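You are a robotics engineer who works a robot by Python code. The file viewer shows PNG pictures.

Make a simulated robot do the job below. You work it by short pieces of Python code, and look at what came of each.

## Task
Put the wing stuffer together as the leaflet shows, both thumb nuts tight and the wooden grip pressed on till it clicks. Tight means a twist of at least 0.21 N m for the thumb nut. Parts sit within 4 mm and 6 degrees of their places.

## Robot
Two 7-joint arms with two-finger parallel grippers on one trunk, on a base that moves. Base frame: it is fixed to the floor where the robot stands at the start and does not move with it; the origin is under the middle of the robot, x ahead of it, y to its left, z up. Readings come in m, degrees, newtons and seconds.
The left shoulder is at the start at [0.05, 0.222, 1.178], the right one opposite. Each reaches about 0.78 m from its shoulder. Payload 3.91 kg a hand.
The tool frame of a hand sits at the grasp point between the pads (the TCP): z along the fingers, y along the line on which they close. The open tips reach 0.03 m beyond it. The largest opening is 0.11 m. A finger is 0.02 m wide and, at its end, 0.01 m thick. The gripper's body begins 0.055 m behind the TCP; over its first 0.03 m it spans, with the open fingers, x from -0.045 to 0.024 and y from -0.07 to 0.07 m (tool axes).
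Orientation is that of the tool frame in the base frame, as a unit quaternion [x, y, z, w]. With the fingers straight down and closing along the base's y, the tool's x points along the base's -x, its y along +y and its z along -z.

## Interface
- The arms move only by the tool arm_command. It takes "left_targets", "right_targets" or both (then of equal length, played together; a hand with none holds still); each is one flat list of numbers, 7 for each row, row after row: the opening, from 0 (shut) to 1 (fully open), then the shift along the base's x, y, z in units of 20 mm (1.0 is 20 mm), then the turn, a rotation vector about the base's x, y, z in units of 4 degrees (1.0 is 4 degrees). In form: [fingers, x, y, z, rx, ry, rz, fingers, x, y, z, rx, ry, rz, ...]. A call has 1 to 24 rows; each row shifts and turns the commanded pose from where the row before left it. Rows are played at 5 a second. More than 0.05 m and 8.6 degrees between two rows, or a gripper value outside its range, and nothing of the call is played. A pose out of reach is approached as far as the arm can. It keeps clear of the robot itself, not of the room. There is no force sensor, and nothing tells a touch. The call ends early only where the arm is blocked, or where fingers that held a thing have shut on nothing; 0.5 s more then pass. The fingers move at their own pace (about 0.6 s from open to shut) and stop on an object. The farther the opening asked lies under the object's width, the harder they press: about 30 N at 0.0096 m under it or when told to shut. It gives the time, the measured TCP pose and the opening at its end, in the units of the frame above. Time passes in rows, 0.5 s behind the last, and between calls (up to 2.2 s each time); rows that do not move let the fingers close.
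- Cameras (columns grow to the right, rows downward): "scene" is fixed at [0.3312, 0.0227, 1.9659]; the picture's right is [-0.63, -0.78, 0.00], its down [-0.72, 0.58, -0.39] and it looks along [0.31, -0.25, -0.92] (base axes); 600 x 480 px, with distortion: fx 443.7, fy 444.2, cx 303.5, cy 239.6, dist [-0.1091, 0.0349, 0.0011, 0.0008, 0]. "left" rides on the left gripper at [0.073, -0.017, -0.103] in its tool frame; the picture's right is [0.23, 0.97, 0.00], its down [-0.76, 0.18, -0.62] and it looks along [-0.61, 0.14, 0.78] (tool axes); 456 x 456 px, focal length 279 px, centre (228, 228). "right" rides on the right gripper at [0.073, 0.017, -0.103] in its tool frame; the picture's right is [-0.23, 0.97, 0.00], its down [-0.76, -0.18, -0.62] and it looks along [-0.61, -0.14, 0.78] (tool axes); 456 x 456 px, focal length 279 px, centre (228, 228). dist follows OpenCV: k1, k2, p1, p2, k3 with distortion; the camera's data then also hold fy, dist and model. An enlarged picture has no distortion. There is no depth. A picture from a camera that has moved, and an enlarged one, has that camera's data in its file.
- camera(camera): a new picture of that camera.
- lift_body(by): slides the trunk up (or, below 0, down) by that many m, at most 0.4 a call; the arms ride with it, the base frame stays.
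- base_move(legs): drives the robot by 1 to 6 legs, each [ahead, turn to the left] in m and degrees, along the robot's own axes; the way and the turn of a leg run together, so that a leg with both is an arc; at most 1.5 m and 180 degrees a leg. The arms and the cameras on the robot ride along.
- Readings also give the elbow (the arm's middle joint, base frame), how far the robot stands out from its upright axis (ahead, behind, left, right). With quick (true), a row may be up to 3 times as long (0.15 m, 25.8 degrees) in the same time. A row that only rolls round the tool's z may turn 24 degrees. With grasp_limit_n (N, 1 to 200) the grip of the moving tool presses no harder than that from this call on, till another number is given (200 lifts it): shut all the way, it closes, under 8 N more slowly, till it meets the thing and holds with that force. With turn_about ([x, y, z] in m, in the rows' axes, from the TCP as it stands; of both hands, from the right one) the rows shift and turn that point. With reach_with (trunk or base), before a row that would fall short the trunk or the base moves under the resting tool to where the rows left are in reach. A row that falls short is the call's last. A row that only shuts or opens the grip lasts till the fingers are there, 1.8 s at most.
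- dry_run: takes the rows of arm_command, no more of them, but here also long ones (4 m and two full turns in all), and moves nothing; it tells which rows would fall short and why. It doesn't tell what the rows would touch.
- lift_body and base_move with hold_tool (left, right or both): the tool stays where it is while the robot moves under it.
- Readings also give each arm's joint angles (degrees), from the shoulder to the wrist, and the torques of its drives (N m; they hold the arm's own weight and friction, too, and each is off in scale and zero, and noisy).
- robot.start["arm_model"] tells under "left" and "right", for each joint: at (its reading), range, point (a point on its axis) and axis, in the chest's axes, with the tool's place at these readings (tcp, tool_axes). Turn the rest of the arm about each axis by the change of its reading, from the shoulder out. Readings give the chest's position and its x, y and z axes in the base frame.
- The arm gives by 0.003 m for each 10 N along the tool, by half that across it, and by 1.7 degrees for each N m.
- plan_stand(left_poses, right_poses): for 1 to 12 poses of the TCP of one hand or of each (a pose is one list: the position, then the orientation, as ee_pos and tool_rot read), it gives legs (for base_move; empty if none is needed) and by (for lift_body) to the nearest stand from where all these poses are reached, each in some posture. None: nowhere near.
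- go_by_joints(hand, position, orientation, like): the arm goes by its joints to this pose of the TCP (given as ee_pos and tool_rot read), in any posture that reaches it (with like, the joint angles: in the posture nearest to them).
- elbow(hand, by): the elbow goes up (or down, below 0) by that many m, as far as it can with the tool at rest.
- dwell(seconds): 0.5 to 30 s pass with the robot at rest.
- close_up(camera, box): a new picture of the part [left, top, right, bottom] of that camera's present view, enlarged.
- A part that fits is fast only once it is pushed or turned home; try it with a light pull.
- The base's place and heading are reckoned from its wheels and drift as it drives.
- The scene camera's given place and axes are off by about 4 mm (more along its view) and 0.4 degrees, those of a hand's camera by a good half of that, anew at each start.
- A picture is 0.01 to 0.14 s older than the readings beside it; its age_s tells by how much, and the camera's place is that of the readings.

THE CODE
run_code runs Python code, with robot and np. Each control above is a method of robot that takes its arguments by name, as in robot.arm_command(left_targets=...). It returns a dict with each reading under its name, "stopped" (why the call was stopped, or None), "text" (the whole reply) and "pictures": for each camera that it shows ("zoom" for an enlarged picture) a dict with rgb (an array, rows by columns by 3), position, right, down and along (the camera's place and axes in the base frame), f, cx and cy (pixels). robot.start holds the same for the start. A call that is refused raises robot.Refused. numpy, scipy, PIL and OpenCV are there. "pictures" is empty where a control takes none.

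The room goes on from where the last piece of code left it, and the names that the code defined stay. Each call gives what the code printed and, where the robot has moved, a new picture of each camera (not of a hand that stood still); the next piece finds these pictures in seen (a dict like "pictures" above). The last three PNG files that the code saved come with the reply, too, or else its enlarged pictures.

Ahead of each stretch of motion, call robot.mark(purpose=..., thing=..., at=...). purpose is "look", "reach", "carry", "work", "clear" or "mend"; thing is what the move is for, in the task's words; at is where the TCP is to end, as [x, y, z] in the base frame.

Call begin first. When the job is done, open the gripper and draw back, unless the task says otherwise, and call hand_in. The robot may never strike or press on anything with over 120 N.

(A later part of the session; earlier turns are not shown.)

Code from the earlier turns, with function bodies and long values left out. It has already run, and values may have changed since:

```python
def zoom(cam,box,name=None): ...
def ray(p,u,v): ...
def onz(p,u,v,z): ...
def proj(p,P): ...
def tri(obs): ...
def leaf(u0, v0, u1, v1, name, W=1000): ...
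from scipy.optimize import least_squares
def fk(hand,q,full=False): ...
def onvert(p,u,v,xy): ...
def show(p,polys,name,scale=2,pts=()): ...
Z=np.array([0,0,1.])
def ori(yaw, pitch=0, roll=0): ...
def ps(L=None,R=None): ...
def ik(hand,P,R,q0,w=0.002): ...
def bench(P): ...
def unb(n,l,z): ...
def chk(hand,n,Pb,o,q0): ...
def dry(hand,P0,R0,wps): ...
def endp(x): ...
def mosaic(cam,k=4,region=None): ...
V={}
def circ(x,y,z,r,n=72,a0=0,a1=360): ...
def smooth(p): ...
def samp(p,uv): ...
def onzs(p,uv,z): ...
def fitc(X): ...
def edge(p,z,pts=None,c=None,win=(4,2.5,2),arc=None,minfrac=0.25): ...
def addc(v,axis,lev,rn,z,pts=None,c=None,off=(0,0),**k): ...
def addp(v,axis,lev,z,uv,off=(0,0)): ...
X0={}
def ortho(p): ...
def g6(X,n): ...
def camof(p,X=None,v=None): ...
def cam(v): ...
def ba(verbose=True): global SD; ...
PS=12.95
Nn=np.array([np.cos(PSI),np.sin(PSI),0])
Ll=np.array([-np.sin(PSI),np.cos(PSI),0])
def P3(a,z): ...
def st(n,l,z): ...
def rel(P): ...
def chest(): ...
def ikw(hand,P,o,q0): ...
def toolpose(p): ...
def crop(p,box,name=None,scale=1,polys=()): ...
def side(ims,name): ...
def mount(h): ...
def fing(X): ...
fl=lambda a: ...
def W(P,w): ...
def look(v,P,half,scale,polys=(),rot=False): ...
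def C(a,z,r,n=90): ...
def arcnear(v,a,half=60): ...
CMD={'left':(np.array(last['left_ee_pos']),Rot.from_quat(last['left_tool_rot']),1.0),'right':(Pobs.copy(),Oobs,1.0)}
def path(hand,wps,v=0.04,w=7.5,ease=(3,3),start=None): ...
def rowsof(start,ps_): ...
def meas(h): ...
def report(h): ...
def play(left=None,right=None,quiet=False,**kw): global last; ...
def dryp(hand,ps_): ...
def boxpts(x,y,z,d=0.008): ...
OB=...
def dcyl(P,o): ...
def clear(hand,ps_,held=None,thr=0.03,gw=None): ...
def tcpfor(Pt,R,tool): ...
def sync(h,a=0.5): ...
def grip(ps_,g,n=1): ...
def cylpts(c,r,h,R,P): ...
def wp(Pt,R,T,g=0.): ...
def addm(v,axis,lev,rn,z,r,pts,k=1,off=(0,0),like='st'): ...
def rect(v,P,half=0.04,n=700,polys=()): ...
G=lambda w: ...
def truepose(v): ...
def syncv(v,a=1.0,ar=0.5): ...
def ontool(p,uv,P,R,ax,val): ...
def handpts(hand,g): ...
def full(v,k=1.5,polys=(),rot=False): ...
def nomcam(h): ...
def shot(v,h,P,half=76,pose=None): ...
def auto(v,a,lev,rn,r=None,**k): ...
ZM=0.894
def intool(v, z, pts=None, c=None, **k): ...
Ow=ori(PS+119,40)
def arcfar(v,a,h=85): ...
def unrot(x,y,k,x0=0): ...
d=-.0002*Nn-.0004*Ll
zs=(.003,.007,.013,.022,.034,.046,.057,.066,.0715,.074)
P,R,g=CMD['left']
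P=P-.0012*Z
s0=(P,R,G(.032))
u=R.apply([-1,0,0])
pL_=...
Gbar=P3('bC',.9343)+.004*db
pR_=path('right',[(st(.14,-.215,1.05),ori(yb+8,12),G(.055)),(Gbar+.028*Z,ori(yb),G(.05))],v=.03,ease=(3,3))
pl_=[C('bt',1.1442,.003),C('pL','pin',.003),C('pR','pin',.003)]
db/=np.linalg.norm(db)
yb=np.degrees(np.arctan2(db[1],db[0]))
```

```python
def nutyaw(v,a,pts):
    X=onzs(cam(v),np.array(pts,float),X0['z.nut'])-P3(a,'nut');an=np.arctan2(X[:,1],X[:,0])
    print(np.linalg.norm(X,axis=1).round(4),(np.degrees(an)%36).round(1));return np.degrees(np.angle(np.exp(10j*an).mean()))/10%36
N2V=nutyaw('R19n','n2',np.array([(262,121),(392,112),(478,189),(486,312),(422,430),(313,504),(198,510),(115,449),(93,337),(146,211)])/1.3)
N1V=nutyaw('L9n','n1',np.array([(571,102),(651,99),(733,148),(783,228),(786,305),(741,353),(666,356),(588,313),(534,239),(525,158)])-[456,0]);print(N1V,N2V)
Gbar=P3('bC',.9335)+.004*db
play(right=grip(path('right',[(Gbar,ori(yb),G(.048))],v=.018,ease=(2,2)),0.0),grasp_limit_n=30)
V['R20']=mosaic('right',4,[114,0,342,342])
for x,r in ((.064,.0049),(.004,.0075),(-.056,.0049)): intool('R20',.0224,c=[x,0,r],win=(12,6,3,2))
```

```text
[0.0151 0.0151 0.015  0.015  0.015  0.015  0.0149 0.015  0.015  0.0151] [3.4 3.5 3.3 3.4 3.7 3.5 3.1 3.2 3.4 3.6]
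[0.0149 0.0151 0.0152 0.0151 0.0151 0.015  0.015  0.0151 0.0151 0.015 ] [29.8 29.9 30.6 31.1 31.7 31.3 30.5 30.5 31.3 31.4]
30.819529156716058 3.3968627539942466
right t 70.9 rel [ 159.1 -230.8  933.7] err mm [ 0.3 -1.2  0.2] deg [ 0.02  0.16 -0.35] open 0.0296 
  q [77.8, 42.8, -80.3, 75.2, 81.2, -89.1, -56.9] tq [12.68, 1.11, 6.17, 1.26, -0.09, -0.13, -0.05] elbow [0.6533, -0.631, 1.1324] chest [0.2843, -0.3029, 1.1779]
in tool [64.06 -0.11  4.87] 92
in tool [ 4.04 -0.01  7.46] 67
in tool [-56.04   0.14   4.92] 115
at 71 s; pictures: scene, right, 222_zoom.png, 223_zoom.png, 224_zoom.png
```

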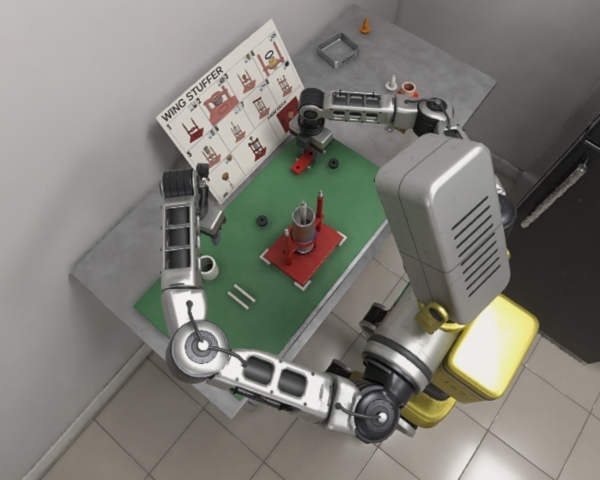

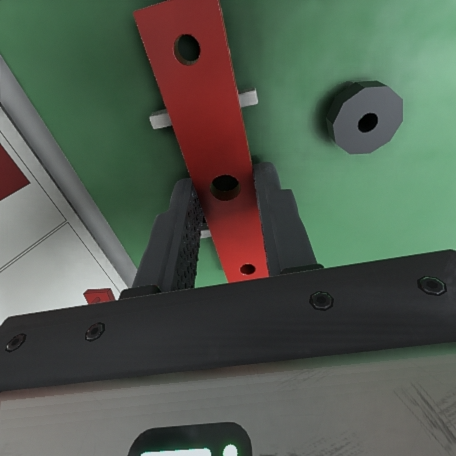

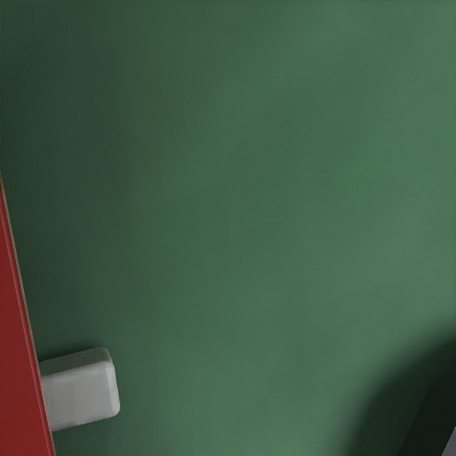

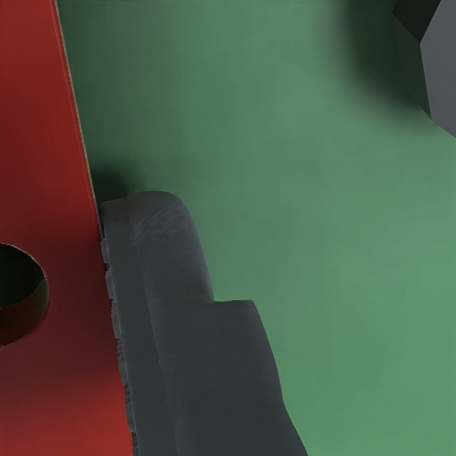

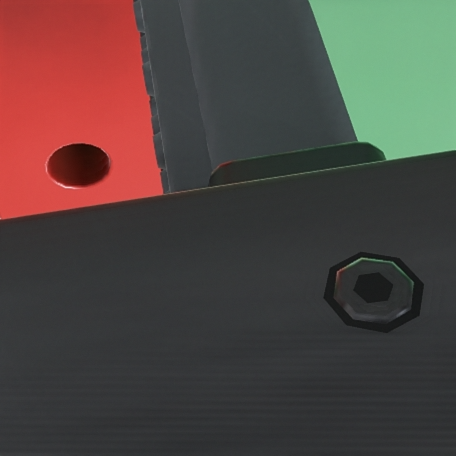

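```python
P,R,_=CMD['right'];barC=np.array([.004,0,.0324]);held=boxpts((-.071,.079),(-.015,.015),(.0224,.0324),.005)
dp=P3('pL',0)-P3('pR',0);yp=np.degrees(np.arctan2(dp[1],dp[0]));print(yp-PS);Op=ori(yp)
ctr=st(.0004,.0003,0)
w=[(P+.04*Z,R,0),(st(.115,-.15,1.13),Op,0),(st(.04,-.03,1.2),Op,0),wp(ctr+1.158*Z,Op,barC),wp(ctr+1.143*Z,Op,barC)]
p=path('right',w,v=.032,ease=(3,8));clear('right',p,held,gw=.27);d=dryp('right',p);print(d,[(rel(a[0]+a[1].apply(barC))*1000).round() for a in p[-7:]]);assert 'every' in d
robot.mark(purpose='carry',thing='top bar',at=fl(wp(ctr+1.081*Z,Op,barC)[0]))
```

```text
90.11338470686901
19 rows; q end [ 105.   19.  -72.   96.  108. -111.   -6.] min [  79.   18.  -80.   76.   82. -115.  -57.] max [107.  44. -71.  96. 109. -90.  -6.] elbow [ 0.675 -0.514  1.258]
{'finger-mat': (20, 0), 'held-mat': (18, 0), 'finger-rod': (8, 18), 'held-rod': (-2, 18)}
every row is in reach [array([  48.,  -44., 1166.]), array([  32.,  -26., 1167.]), array([  18.,  -14., 1165.]), array([   6.,   -4., 1162.]), array([   0.,    0., 1155.]), array([   0.,    0., 1147.]), array([   0.,    0., 1143.])]
at 71 s; pictures: scene
```

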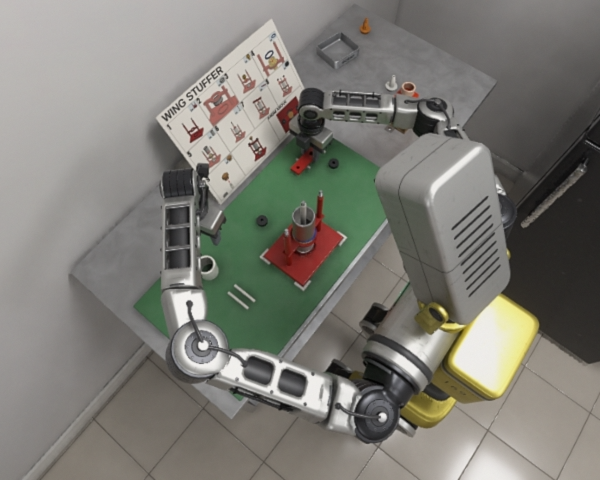

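```python
w=[(P+.04*Z,R,0),(st(.115,-.15,1.125),Op,0),(st(.04,-.03,1.196),Op,0),wp(ctr+1.151*Z,Op,barC)]
p=path('right',w,v=.032,ease=(3,6));d=dryp('right',p);assert 'every' in d
play(right=p)
V['R21']=mosaic('right',4,[0,0,456,342]);shot('S21','scene',P3('bt',1.12),50)
def CC(P,r,n=90): return circ(*P,r,n)
pl_=[C('pL','pin',.003),C('pR','pin',.003),C('rod','rod',.003),C('bt','bt',.0218),C('n1','nut',.0043),C('pL',1.161,.0049),C('pR',1.161,.0049),C('st',1.161,.0075)]
side([crop(cam('R21'),[350,100,1130,1130],None,.9,pl_),crop(cam('S21'),[150,50,450,400],None,2.6,pl_)],'a.png')
for x,r in ((.064,.0049),(.004,.0075),(-.056,.0049)): intool('R21',.0224,c=[x,0,r],win=(8,4,2))
```

```text
right t 74.8 rel [   0.3    2.8 1183. ] err mm [-0.1 -1.5 -0.4] deg [ 0.16 -0.02 -0.15] open 0.0296 
  q [118.3, 20.8, -86.8, 94.9, 118.0, -100.1, -11.2] tq [10.35, 1.04, 6.23, -2.5, -0.01, -0.06, -0.04] elbow [0.6495, -0.5297, 1.3139] chest [0.2843, -0.3029, 1.178]
in tool [64.13 -0.24  5.01] 74
in tool [4.15 0.07 7.48] 79
in tool [-56.14   0.13   4.92] 108
at 75 s; pictures: scene, right, a.png
```

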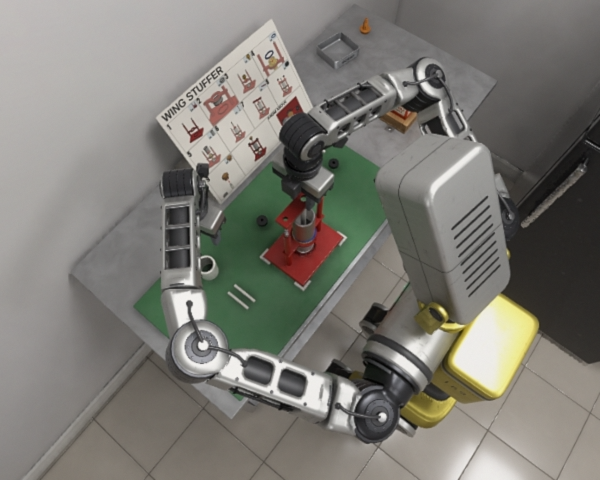

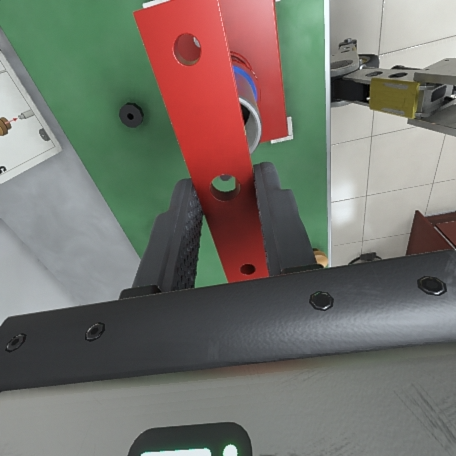

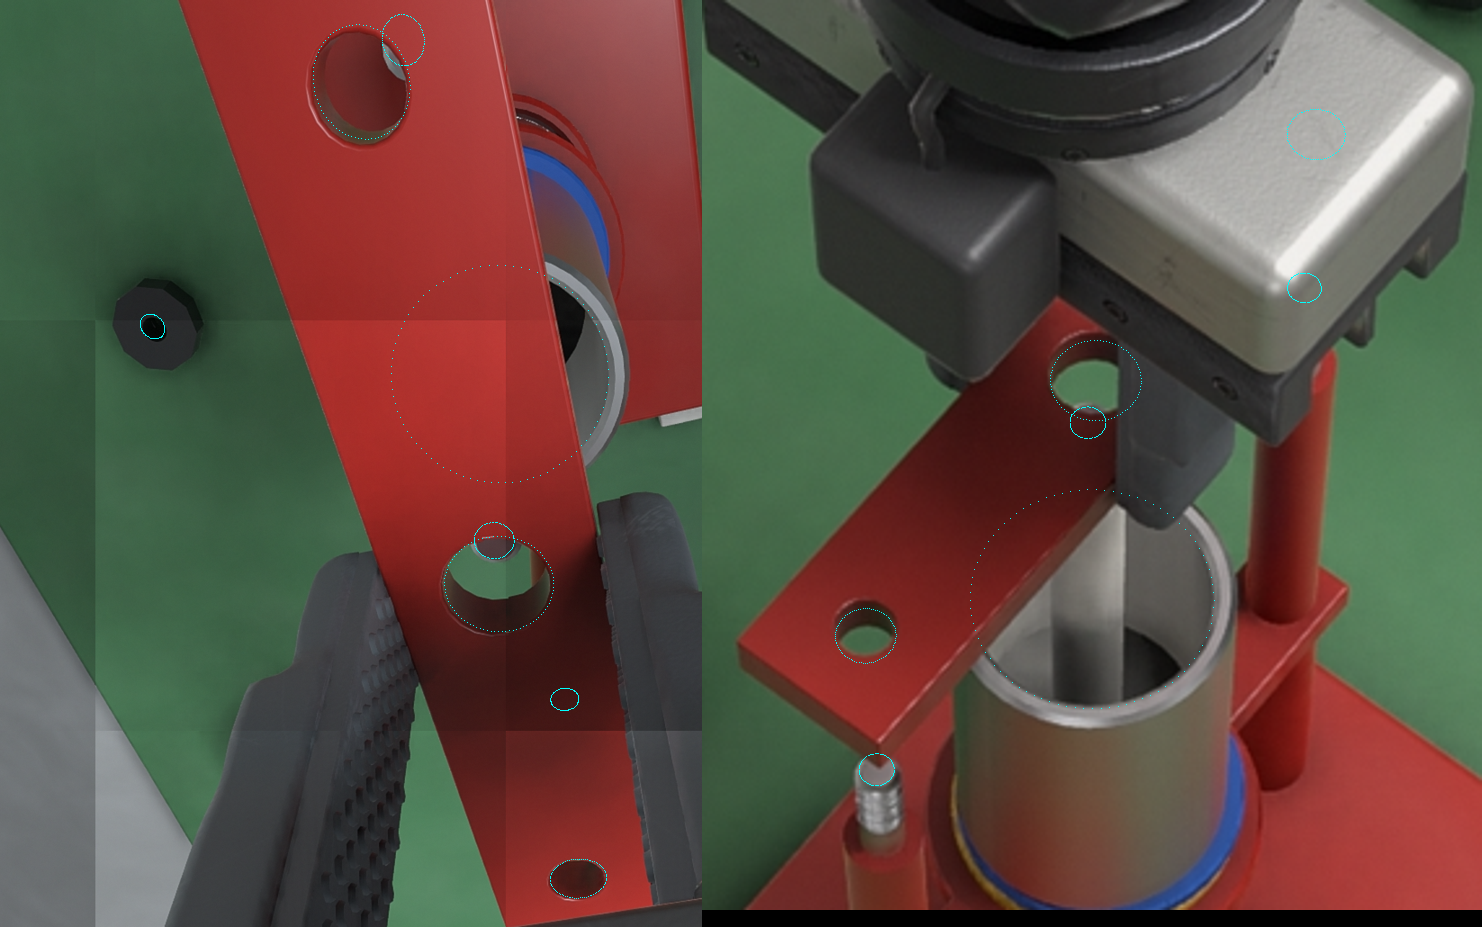

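```python
for a,b in (('hL','pL'),('hR','pR'),('hC','st')): X0[a+'.x']=X0[b+'.x'];X0[a+'.y']=X0[b+'.y']
X0['z.h']=1.161
auto('R21','n1','nut','nh',win=(4,2));auto('R21','bt','bt','bari',win=(4,2),arc=(PS+135,PS+225))
auto('R21','hL','h','bh',win=(5,3,2));auto('R21','hR','h','bh',win=(8,4,2));auto('R21','hC','h','bhc',win=(6,3,2))
addp('S21','hL','h',1.161,((865-702)/2.6+150,628/2.6+50))
addm('S21','hC','h','bhc',1.161,.0075,[(1048,375),(1062,343),(1095,331),(1060,403),(1090,414)],2.6,(702-150*2.6,-50*2.6))
ba(['hL','hR','hC','z.h']);syncv('R21',0,0)
for a,b in (('hL','pL'),('hR','pR'),('hC','rod')): print(a,((rel(P3(a,0))-rel(P3(b,0)))*1000).round(2))
```

```text
R21 n1 nut nh [ 0.7858 -0.2095  0.0042] 120
R21 bt bt bari [ 0.6602 -0.2499  0.0215] 120
R21 hL h bh [ 0.647  -0.1919  0.0049] 110
R21 hR h bh [ 0.6744 -0.3085  0.005 ] 76
R21 hC h bhc [ 0.6606 -0.2505  0.0074] 79
cost 99.6 [('L1', 'st', 'bridge', 2.9), ('R2', 'pL', 'pin', 2.5), ('R2', 'st', 'bridge', 2.0), ('R1', 'st', 'seat', 1.9), ('S4', 'cup4', 'cup4', 2.1), ('L7', 'st', 'bridge', 2.5), ('R7', 'st', 'bridge', 2.1), ('R7', 'noz7', 'noz7', 3.0), ('R8', 'nz', 'nz', 2.3), ('R8', 'st', 'bridge', 2.1), ('L8', 'st', 'bridge', 2.1), ('S9s', 'nz', 'nz', 2.1), ('S11', 'rg', 'rg', 1.8)]
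camleft [ 1.5 -0.   2.3] [ 0.12  0.11 -0.08] [0.2 0.3 0.6]
camright [ 0.5 -2.1  3.1] [ 0.3  -0.   -0.13] [0.2 0.3 0.6]
camscene [2.2 2.5 3.5] [0.19 0.13 0.1 ] [1.7 1.8 1.8]
odo [-5.7  0.6 -0.2] [-0.01 -0.01  0.5 ] [2.1 1.7 0.7]
hL.x 647.4(0.4); hL.y -192.8(0.5); hR.x 674.6(0.4); hR.y -309.2(0.4); hC.x 661.0(0.4); hC.y -251.2(0.4); z.h 1161.6(0.7)
true-cmd [ 0.4 -0.4 -0.2] [ 0.12  0.03 -0.05] true-picpose [ 0.1 -1.   0.6]
hL [ 0.56 -0.62  0.  ]
hR [ 0.77 -0.36  0.  ]
hC [-0.37 -1.44  0.  ]
at 75 s; pictures: none, as the robot has not moved
```

```python
syncv('R21',0.8,0.5)
P,R,g=CMD['right'];d=-.00055*Nn+.00055*Ll
play(right=[(P+d-z*Z,R,0) for z in (.004,.01,.017,.026,.035,.041,.045,.048)])
shot('S22','scene',P3('bt',1.10),40);crop(cam('S22'),[100,80,450,430],'a.png',2,[C('pL',1.1136,.0049)])
```

```text
true-cmd [ 0.4 -0.4 -0.2] [ 0.12  0.03 -0.05] true-picpose [ 0.1 -1.   0.6]
right t 76.7 rel [   2.6    4.5 1137.2] err mm [ 2.4 -0.   2. ] deg [ 0.12  0.13 -0.13] open 0.0296 
  q [114.6, 22.1, -90.1, 100.3, 114.2, -94.7, -9.4] tq [10.77, 1.47, 6.26, -1.9, -0.07, -0.03, -0.01] elbow [0.6598, -0.532, 1.2957] chest [0.2844, -0.3029, 1.1776]
at 77 s; pictures: scene, right, a.png
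```

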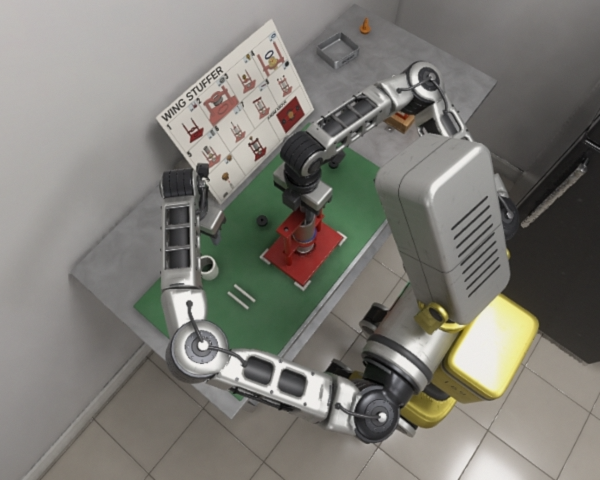

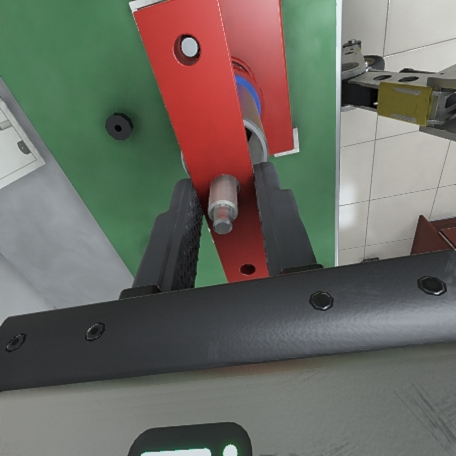

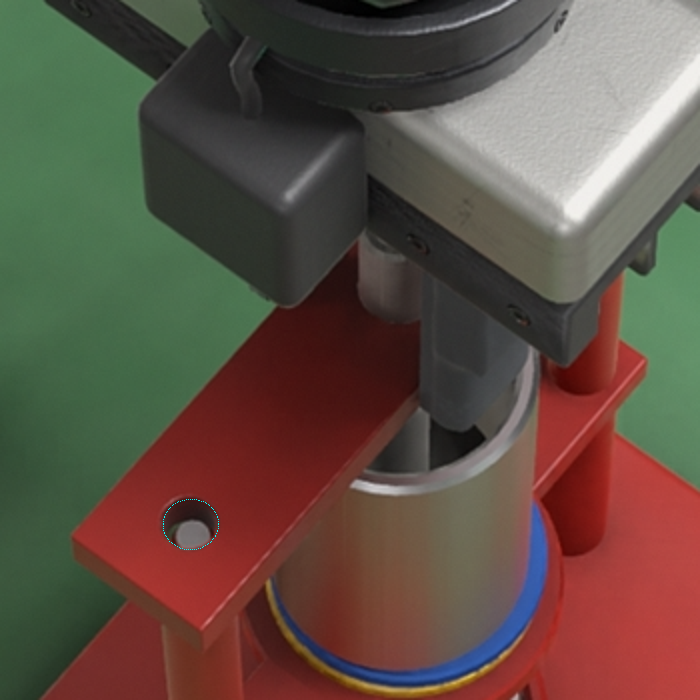

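```python
P,R,g=CMD['right']
play(right=[(P-z*Z,R,0) for z in (.004,.010,.016,.0205,.0228)])
shot('S23','scene',P3('bt',1.09),40);crop(cam('S23'),[100,80,450,430],'a.png',2,[C('pL',1.091,.0049)])
```

```text
right t 78.0 rel [   1.9    4.2 1114.8] err mm [ 1.7 -0.3  2.4] deg [ 0.1  -0.03 -0.13] open 0.0296 
  q [112.3, 22.6, -91.3, 102.5, 111.7, -92.5, -8.4] tq [11.03, 0.88, 6.25, -1.63, -0.02, -0.03, -0.03] elbow [0.6666, -0.536, 1.2821] chest [0.2843, -0.3029, 1.1776]
at 78 s; pictures: scene, right, a.png
```

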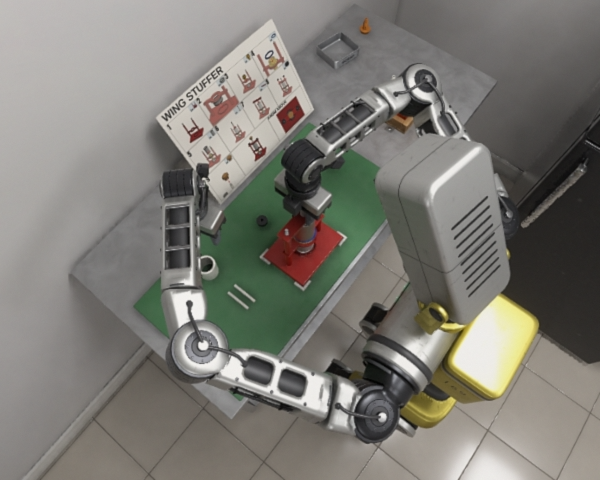

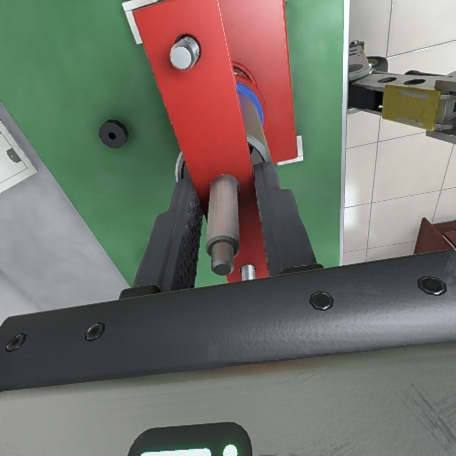

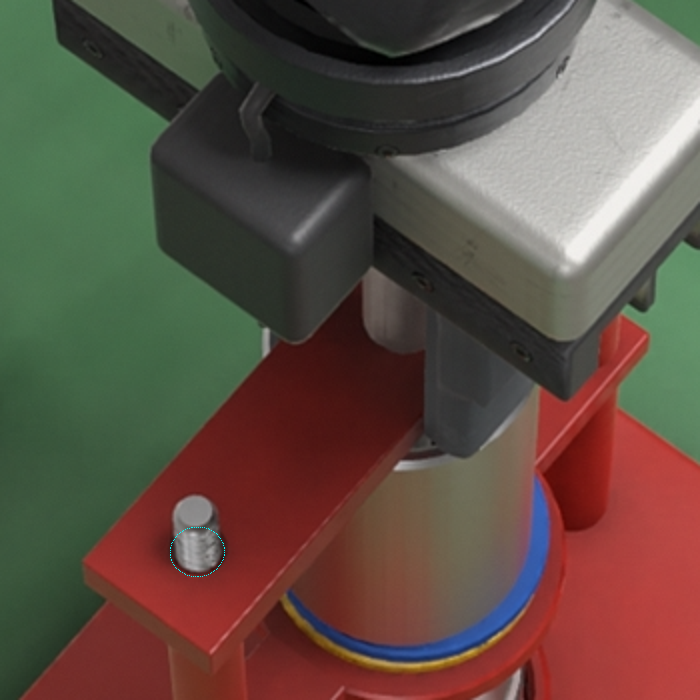

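```python
P,R,g=CMD['right'];P=P-.0008*Z;s0=(P,R,G(.046))
Pw=st(.095,-.18,1.14)
pR_=path('right',[(P+.03*Z-.008*Ll,R,s0[2]),(st(.012,-.06,1.165),ori(PS+97,10),s0[2]),(Pw,Ow,G(.046))],v=.03,ease=(3,3),start=s0);clear('right',pR_);d1=dryp('right',[s0]+pR_)
yn1=N1V-18-90+36*8;On1=ori(yn1);Gn1=P3('n1',.929)
pL_=path('left',[(st(.135,.045,1.02),ori(yn1-22),G(.046)),(Gn1+.026*Z,On1,G(.046))],v=.03,w=8.3,ease=(2,2));clear('left',pL_);d2=dryp('left',pL_);print(d1,d2)
assert 'every' in d1 and 'every' in d2
play(right=[(P,R,0)],quiet=True)
robot.mark(purpose='clear',thing='top bar',at=fl(Pw))
play(right=[s0],quiet=True)
robot.mark(purpose='reach',thing='thumb nut',at=fl(Gn1))
play(right=pR_,left=[CMD['left']]*4+pL_)
shot('L24','left',P3('n1','nut'),45);shot('R24','right',P3('bt',1.11),45);shot('S24','scene',P3('bt',1.11),40)
pl_=[C('rod','rod',.003),C('pL','pin',.003),C('pR','pin',.003),C('pL',1.091,.005),C('pR',1.091,.005)]
side([full('L24',1,[C('n1','nut',.0043),C('n1','nut',.015)]),full('R24',1.7,pl_,True),crop(cam('S24'),[150,50,450,400],None,2,pl_)],'a.png')
```

```text
11 rows; q end [  96.   47.  -78.   71.  130. -105.  -82.] min [  96.   23.  -91.   71.  112. -105.  -82.] max [115.  50. -78. 104. 130. -93.  -9.] elbow [ 0.647 -0.652  1.203]
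{'finger-barrel': (10, 0), 'finger-rod': (16, 0), 'body-rod': (30, 0), 'finger-pinR': (27, 3)}
13 rows; q end [ 102.   -4. -120.   60.  -62.   71.   73.] min [ 102.   -4. -120.   60.  -67.   71.  -25.] max [ 113.   22. -107.   73.  -62.   89.   73.] elbow [ 0.569 -0.041  1.231]
{}
every row is in reach every row is in reach
left t 82.9 rel [132.4  12.  956.7] err mm [0.6 1.  1.7] deg [0.11 0.12 0.14] open 0.0463 
  q [102.3, -3.9, -119.8, 59.6, -62.6, 71.4, 72.3] tq [17.31, 2.51, 4.87, -2.2, -0.14, -0.14, -0.01] elbow [0.5671, -0.0399, 1.2292] chest [0.2834, -0.3042, 1.1784]
right t 82.9 rel [  94.4 -180.4 1140.2] err mm [-0.6 -0.4  0.2] deg [ 0.04 -0.12  0.06] open 0.0457 
  q [95.4, 47.2, -77.3, 71.3, 129.8, -105.0, -81.5] tq [11.84, 0.26, 6.11, 0.43, 0.55, 0.06, -0.04] elbow [0.6457, -0.6526, 1.2016] chest [0.2834, -0.3042, 1.1784]
at 83 s; pictures: scene, right, left, a.png
```

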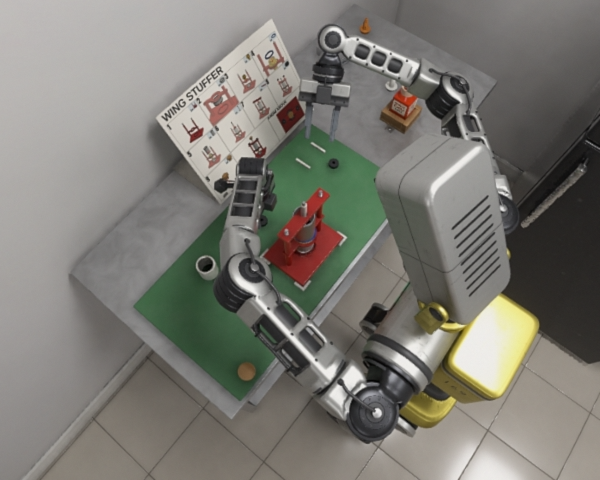

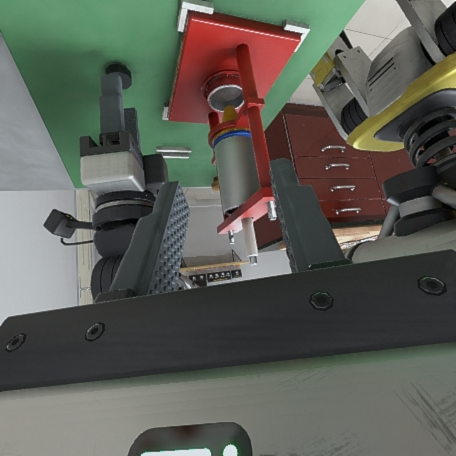

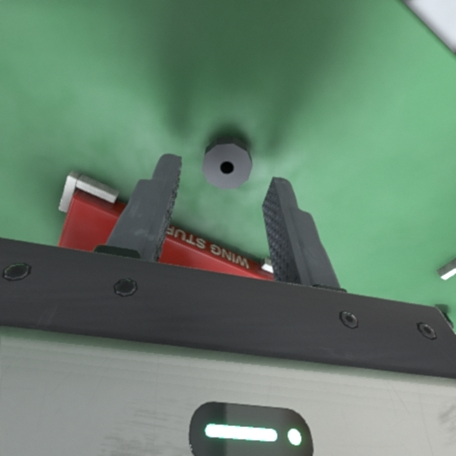

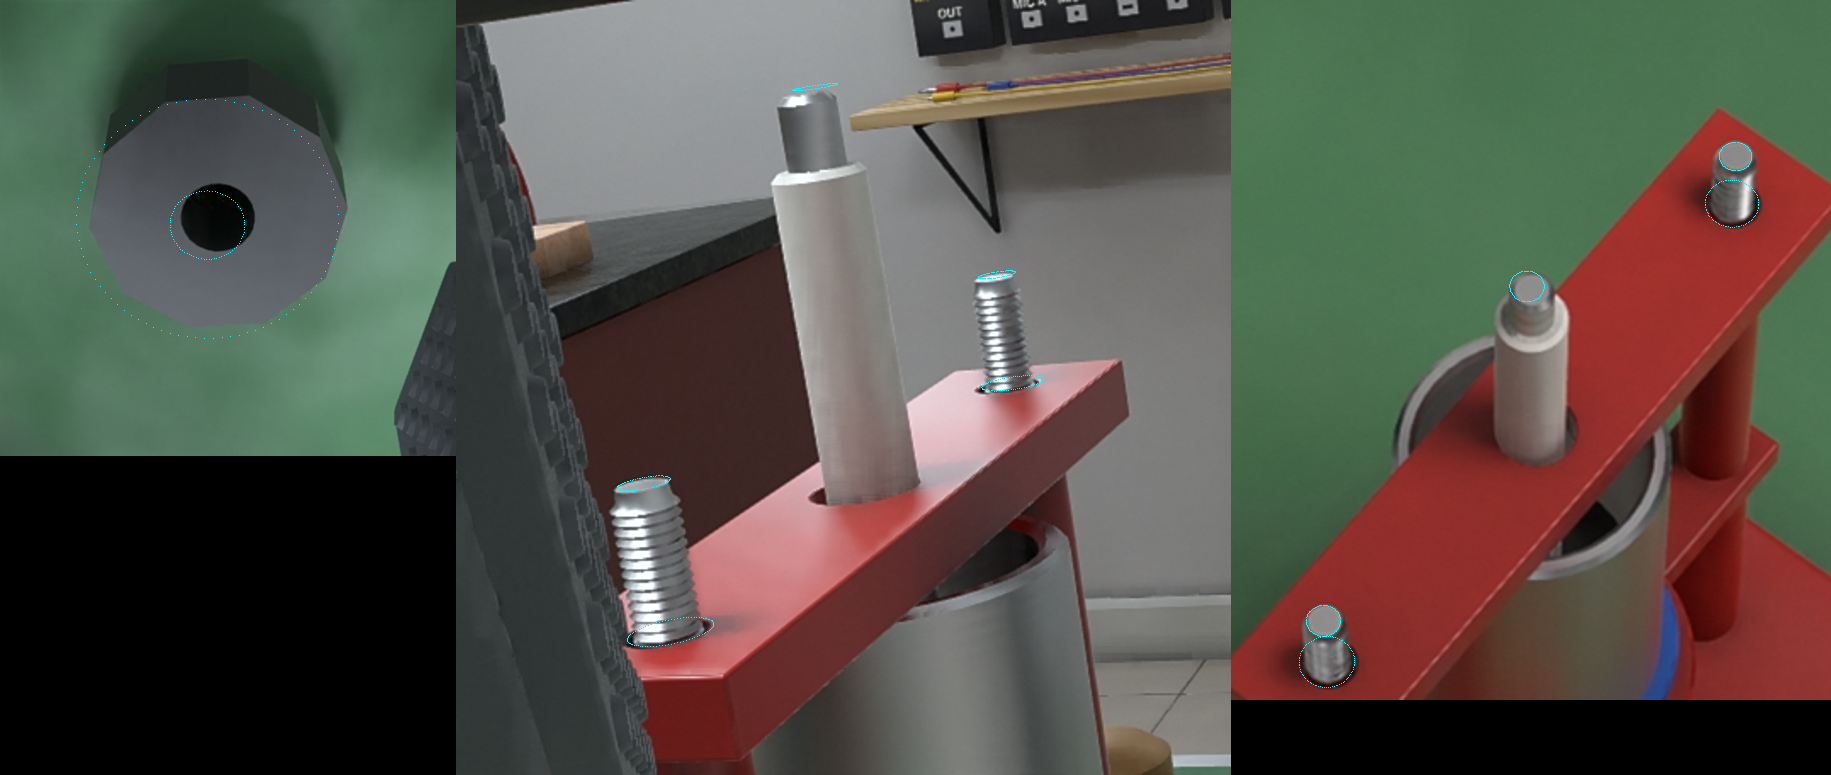

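```python
addm('R19n','n2','nut','nv',.909,.015,[(262,121),(392,112),(478,189),(486,312),(422,430),(313,504),(198,510),(115,449),(93,337),(146,211)],1.3)
v24=[(167,102),(249,95),(318,135),(347,207),(326,280),(262,324),(187,326),(122,290),(90,228),(104,154)]
addm('L24','n1','nut','nv',.909,.015,v24)
addc('L24','n1','nut','nh',X0['z.nut'],[(181,217),(218,183),(255,217),(218,251)])
addp('R24','pR','pin',1.108,unrot(643,484.5,1.7,456));addp('R24','pL','pin',1.108,unrot(994.5,277,1.7,456));addp('R24','rod2','rod',1.145,unrot(807,93,1.7,456))
X0['rod2.x']=X0['rod.x'];X0['rod2.y']=X0['rod.y']
addp('S24','rod2','rod',1.145,((1531.5-1231)/2+150,290.5/2+50))
shot('R24n','right',P3('n1',.915),38,'R24')
ba(['n1','nut','nv','rod','pin','pL']);syncv('L24',0.0,0);print(rel(P3('rod2','rod')),nutyaw('L24','n1',v24))
P,R=truepose('L24')
tips=[P+R.apply(np.linspace([-.01,s*.0231,.03],[.01,s*.0231,.03],30)) for s in (1,-1)]
side([full('L24',1.5,[C('n1','nut',.0043),C('n1','nut',.015)]),full('R24n',1.5,[C('n1','nut',.0043),C('n1','nut',.015),C('n1',.898,.015)]+tips,True)],'a.png')
```

```text
L24 n1 nut nh [ 0.7865 -0.2092  0.0043] 120
cost 102.9 [('L1', 'st', 'bridge', 2.9), ('R2', 'pL', 'pin', 2.5), ('R2', 'st', 'bridge', 2.0), ('R1', 'st', 'seat', 1.9), ('S4', 'cup4', 'cup4', 2.1), ('L7', 'st', 'bridge', 2.5), ('R7', 'st', 'bridge', 2.1), ('R7', 'noz7', 'noz7', 3.0), ('R8', 'nz', 'nz', 2.3), ('R8', 'st', 'bridge', 2.1), ('L8', 'st', 'bridge', 2.1), ('S9s', 'nz', 'nz', 2.2)]
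camleft [ 1.5 -0.   2.2] [ 0.1   0.11 -0.08] [0.2 0.3 0.6]
camright [ 0.6 -2.   3. ] [ 0.3  -0.02 -0.13] [0.2 0.3 0.6]
camscene [2.3 2.5 3.4] [0.19 0.12 0.1 ] [1.7 1.8 1.7]
odo [-5.8  0.7 -0.3] [-0.01 -0.01  0.49] [2.1 1.7 0.7]
pL.x 646.7(0.3); pL.y -192.3(0.3); z.pin 1108.8(0.5); r.pintop 3.0(0.1); n1.x 786.3(0.4); n1.y -210.4(0.3); z.nut 909.2(0.6); rod.x 661.2(0.4); rod.y -249.7(0.4); z.rod 1145.7(0.6); r.nv 15.0(0.1); rod2.x 660.1(0.4); rod2.y -250.0(0.5)
true-cmd [0.  1.1 2.6] [0.16 0.2  0.02] true-picpose [-0.5  0.9  1. ]
[0.0149 0.015  0.015  0.0149 0.0151 0.015  0.0149 0.0149 0.0149 0.015 ] [30.1 31.1 32.4 31.6 30.2 28.9 29.3 29.4 31.1 30.7]
[0.     0.0007 1.1457] 30.48176096010049
at 83 s; pictures: a.png
```

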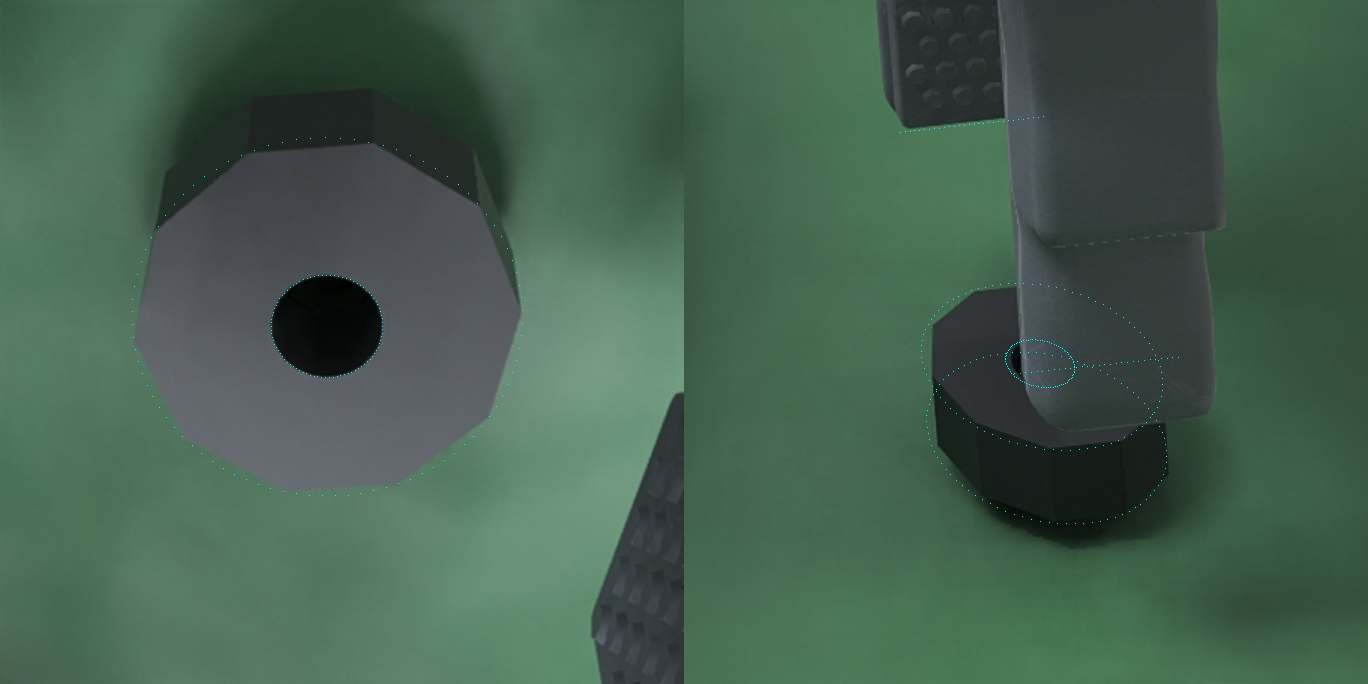

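```python
syncv('L24',1.0,0.7)
Gn1=P3('n1',.929)
play(left=grip(path('left',[(Gn1,On1,G(.044))],v=.018,ease=(2,2)),0.0),grasp_limit_n=15)
shot('L25','left',P3('n1','nut'),45)
c,_=intool('L25',.0198,c=[0,0,.0043],win=(14,6,3,2))
P,R,_=CMD['left'];nutT=np.array([c[0],c[1],.035]);held=cylpts(P3('n1',ZM),.015,.015,R,P)
y0=PS+262;Oa=ori(y0)
w=[(P+.05*Z,R,0),(st(.1,.04,1.11),ori(yn1+35),0),(st(.035,.058,1.158),ori(y0-8),0),wp(P3('pL',1.1125),Oa,nutT)]
OB['barL']=('pL',.022,1.08,1.091);OB['barR']=('pR',.022,1.08,1.091)
p=path('left',w,v=.03,ease=(3,5));clear('left',p,held,gw=.26);d=dryp('left',p);print(d)
print(dry('left',*CMD['left'][:2],[p[6][:2],p[-1][:2]]+[(p[-1][0]-.015*Z,ori(y0-a)) for a in range(20,341,20)]))
```

```text
true-cmd [0.  1.1 2.6] [0.16 0.2  0.02] true-picpose [-0.5  0.9  1. ]
left t 84.7 rel [134.2  10.2 927.5] err mm [ 2.3 -0.8 -1.5] deg [-0.22 -0.24  0.03] open 0.0293 
  q [98.9, -4.7, -121.1, 58.3, -64.2, 68.5, 72.0] tq [16.92, 1.61, 4.74, -2.69, -0.11, -0.09, -0.09] elbow [0.5726, -0.0459, 1.2155] chest [0.2833, -0.3042, 1.1784]
in tool [-2.46  0.26  4.37] 116
15 rows; q end [ 139.   13. -119.   97.  -42.   75.  146.] min [ 100.   -4. -121.   59.  -64.   70.   72.] max [ 139.   13. -117.   97.  -42.   82.  146.] elbow [0.457 0.02  1.396]
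{'finger-mat': (14, 0), 'held-mat': (9, 0), 'finger-pinL': (14, 14), 'held-pinL': (10, 14), 'held-barL': (21, 14), 'finger-barL': (26, 14), 'held-postL': (28, 14)}
every row is in reach
every row is in reach
at 85 s; pictures: scene, left, 261_zoom.png
```

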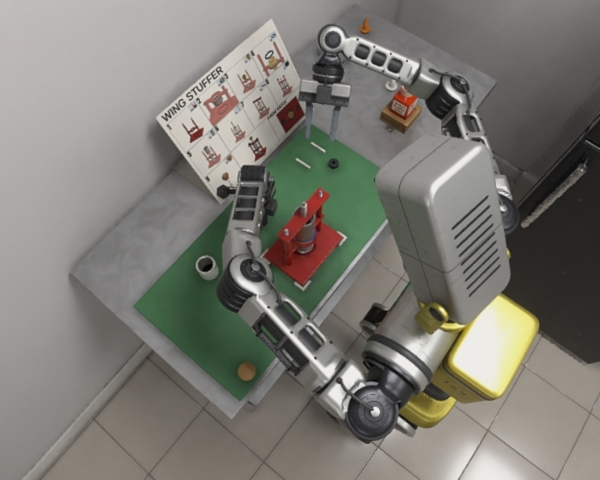

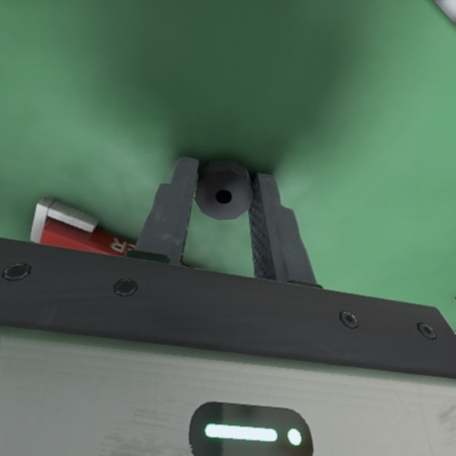

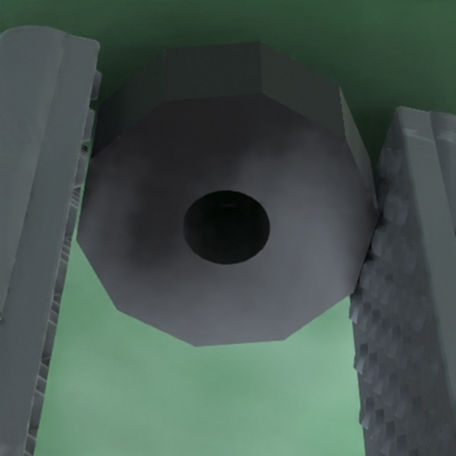

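```python
def nuttool(v,verts,hole=None,sz=None):
    m=camof(mount(V[v]['cam']));p=dict(V[v]);p.update({a:m[a] for a in ('position','right','down','along')});verts=np.array(verts,float)
    def f(x):
        X=onzs(p,verts,x[2]);return (np.linalg.norm(X[:,:2]-x[:2],axis=1)-X0['r.nv'])*1e4
    s=least_squares(f,[0,0,.02],x_scale=1e-3);X=onzs(p,verts,s.x[2])-s.x;an=np.arctan2(X[:,1],X[:,0])
    print('nut top in tool',(s.x*1000).round(2),'res',s.fun.round(1),'vertex angle',np.degrees(np.angle(np.exp(10j*an).mean()))/10);return s.x
nuttool('L25',[(161,101),(262,93),(346,136),(353,292),(283,341),(194,347),(117,309),(77,240),(92,160)])
shot('R25n','right',P3('n1',.915),38,'R25')
P,R,_=CMD['left']
tips=[P+R.apply(np.linspace([-.01,s*y,.03],[.01,s*y,.03],30)) for s in (1,-1) for y in (.0147,.0255)]
full('R25n',2,[C('n1','nut',.015),C('n1',.898,.015)]+tips,True).save('a.png')
print(V['R25n']['position']-V['R24n']['position'])
```

```text
nut top in tool [-0.85  0.02 17.27] res [ 0.3 -0.4  1.4 -1.5 -0.1  1.   0.4 -0.2 -1. ] vertex angle -0.3821647101225294
[0. 0. 0.]
at 85 s; pictures: a.png
```

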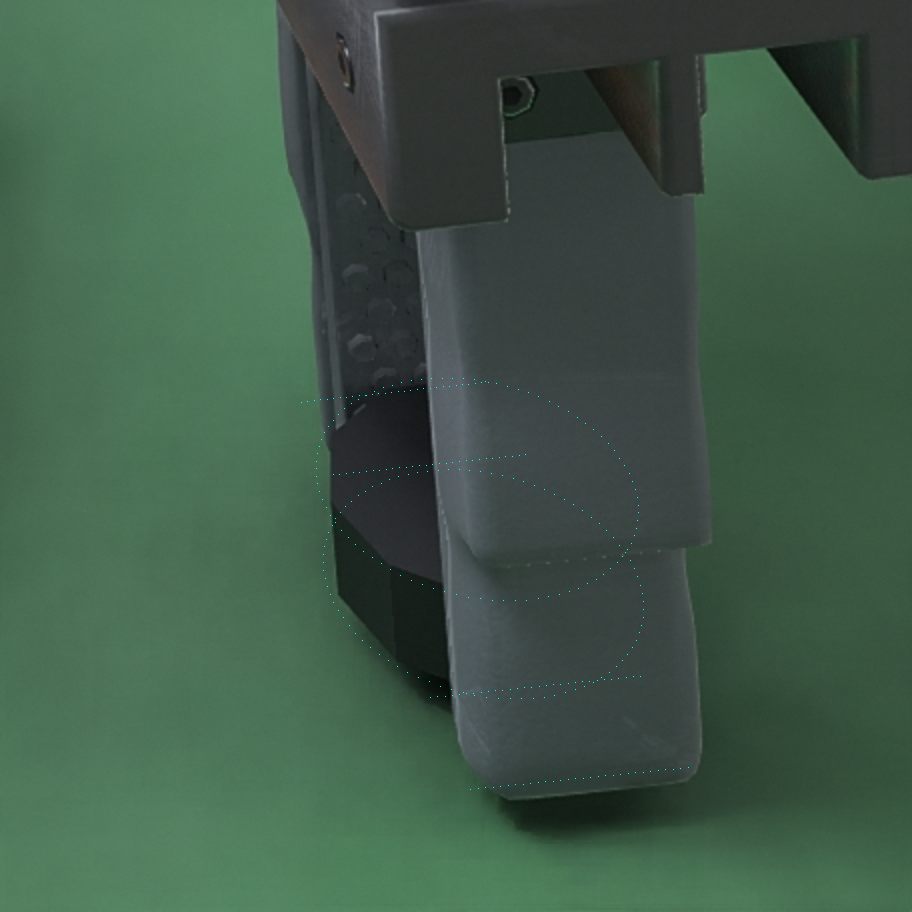

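```python
P,R,g=CMD['left'];CMD['left']=(P+R.apply([.0006,0,.002]),R,g);P=CMD['left'][0]
nutT=np.array([-.00085,0,.0324])
w=[(P+.05*Z,R,0),(st(.1,.04,1.11),ori(yn1+35),0),(st(.035,.058,1.157),ori(y0-8),0),wp(P3('pL',1.113),Oa,nutT)]
p=path('left',w,v=.03,ease=(3,6))
robot.mark(purpose='carry',thing='thumb nut',at=fl(P3('pL',1.135)))
play(left=p)
shot('L26','left',P3('pL',1.115),60);shot('R26','right',P3('pL',1.11),38);shot('S26','scene',P3('pL',1.11),40)
pl_=[C('pL','pin',.003),C('pL',1.0905,.005),C('pL',1.128,.015),C('pL',1.117,.015),C('pL',1.113,.009)]
side([full('L26',1.3,pl_),look('R26',P3('pL',1.112),130,2.8,pl_,True),look('S26',P3('pL',1.112),80,3,pl_)],'a.png')
```

```text
left t 88.1 rel [   1.6   59.1 1145.8] err mm [ 1.5 -1.6  0.4] deg [ 0.28  0.19 -0.01] open 0.0293 
  q [140.2, 11.8, -119.6, 96.5, -41.1, 74.9, 144.8] tq [12.02, 3.17, 4.26, -3.54, -0.07, -0.02, -0.11] elbow [0.4555, 0.0147, 1.3987] chest [0.2836, -0.3037, 1.1772]
at 88 s; pictures: scene, left, a.png
```

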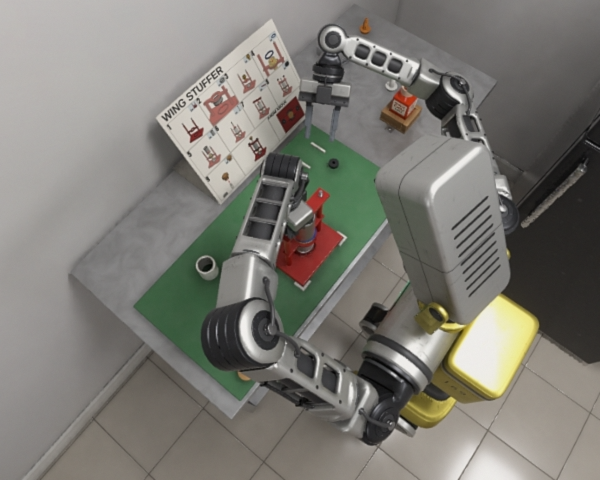

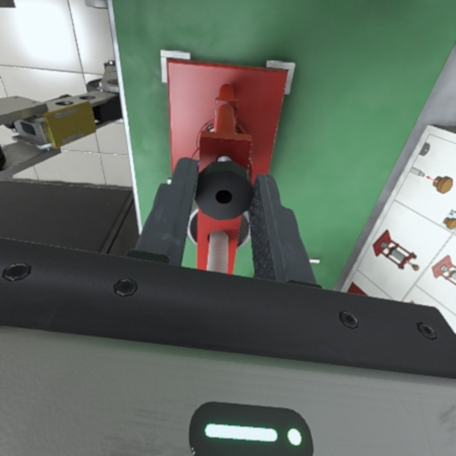

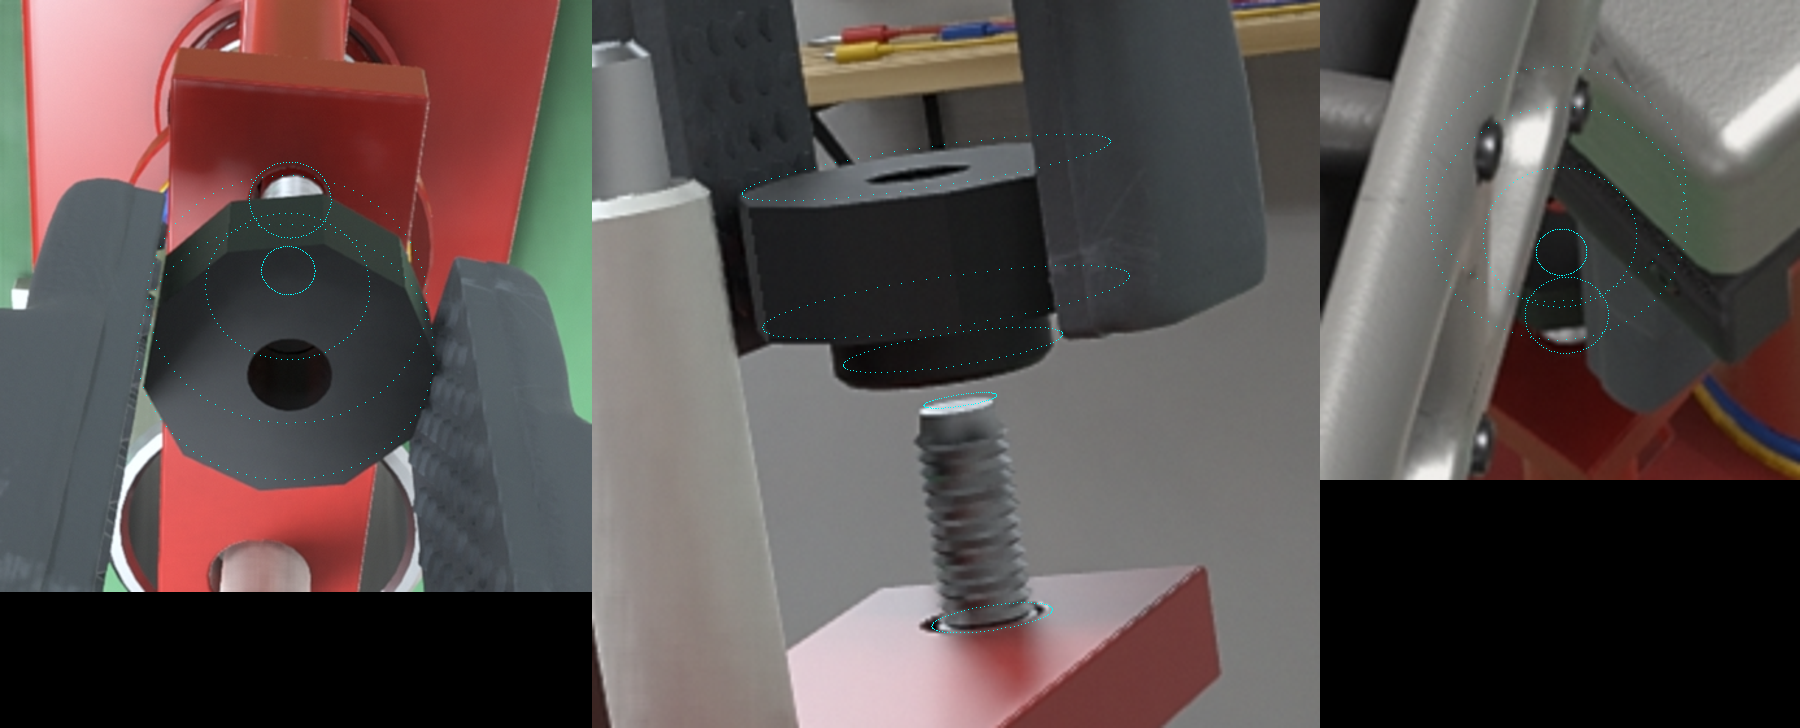

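```python
for a,n in (('cF',-.015),('cB',.015)):
    X0[a+'.x'],X0[a+'.y']=st(n,.075,0)[:2]
X0['z.btop']=1.0905
def lk(v,P,half,k,x0=0,rot=False):
    s=proj(cam(v),P);o=np.array([int(s[0]-half),int(s[1]-half)])
    return (lambda x,y:o+(2*half-np.array([x-x0,y])/k if rot else np.array([x-x0,y])/k))
f=lk('R26',P3('pL',1.112),130,2.8,592,True)
addp('R26','pL','pin',1.1,f(957.5,405));addp('R26','u1','u1',1.128,f(915,174));X0['u1.x']=X0['pL.x'];X0['u1.y']=X0['pL.y']
addp('R26','cB','btop',1.09,f(1203,567));addp('R26','cF','btop',1.09,f(880,588))
addp('L26','u1','u1',1.128,(289.5/1.3,374.5/1.3));addp('L26','cF','btop',1.09,(174/1.3,80/1.3));addp('L26','cB','btop',1.09,(428/1.3,102/1.3))
fS=lk('S24',P3('pL',1.09),70,5)
look('S24',P3('pL',1.09),70,5,[C('cF','btop',.001),C('cB','btop',.001)]).save('a.png')
```

```text
at 88 s; pictures: a.png
```

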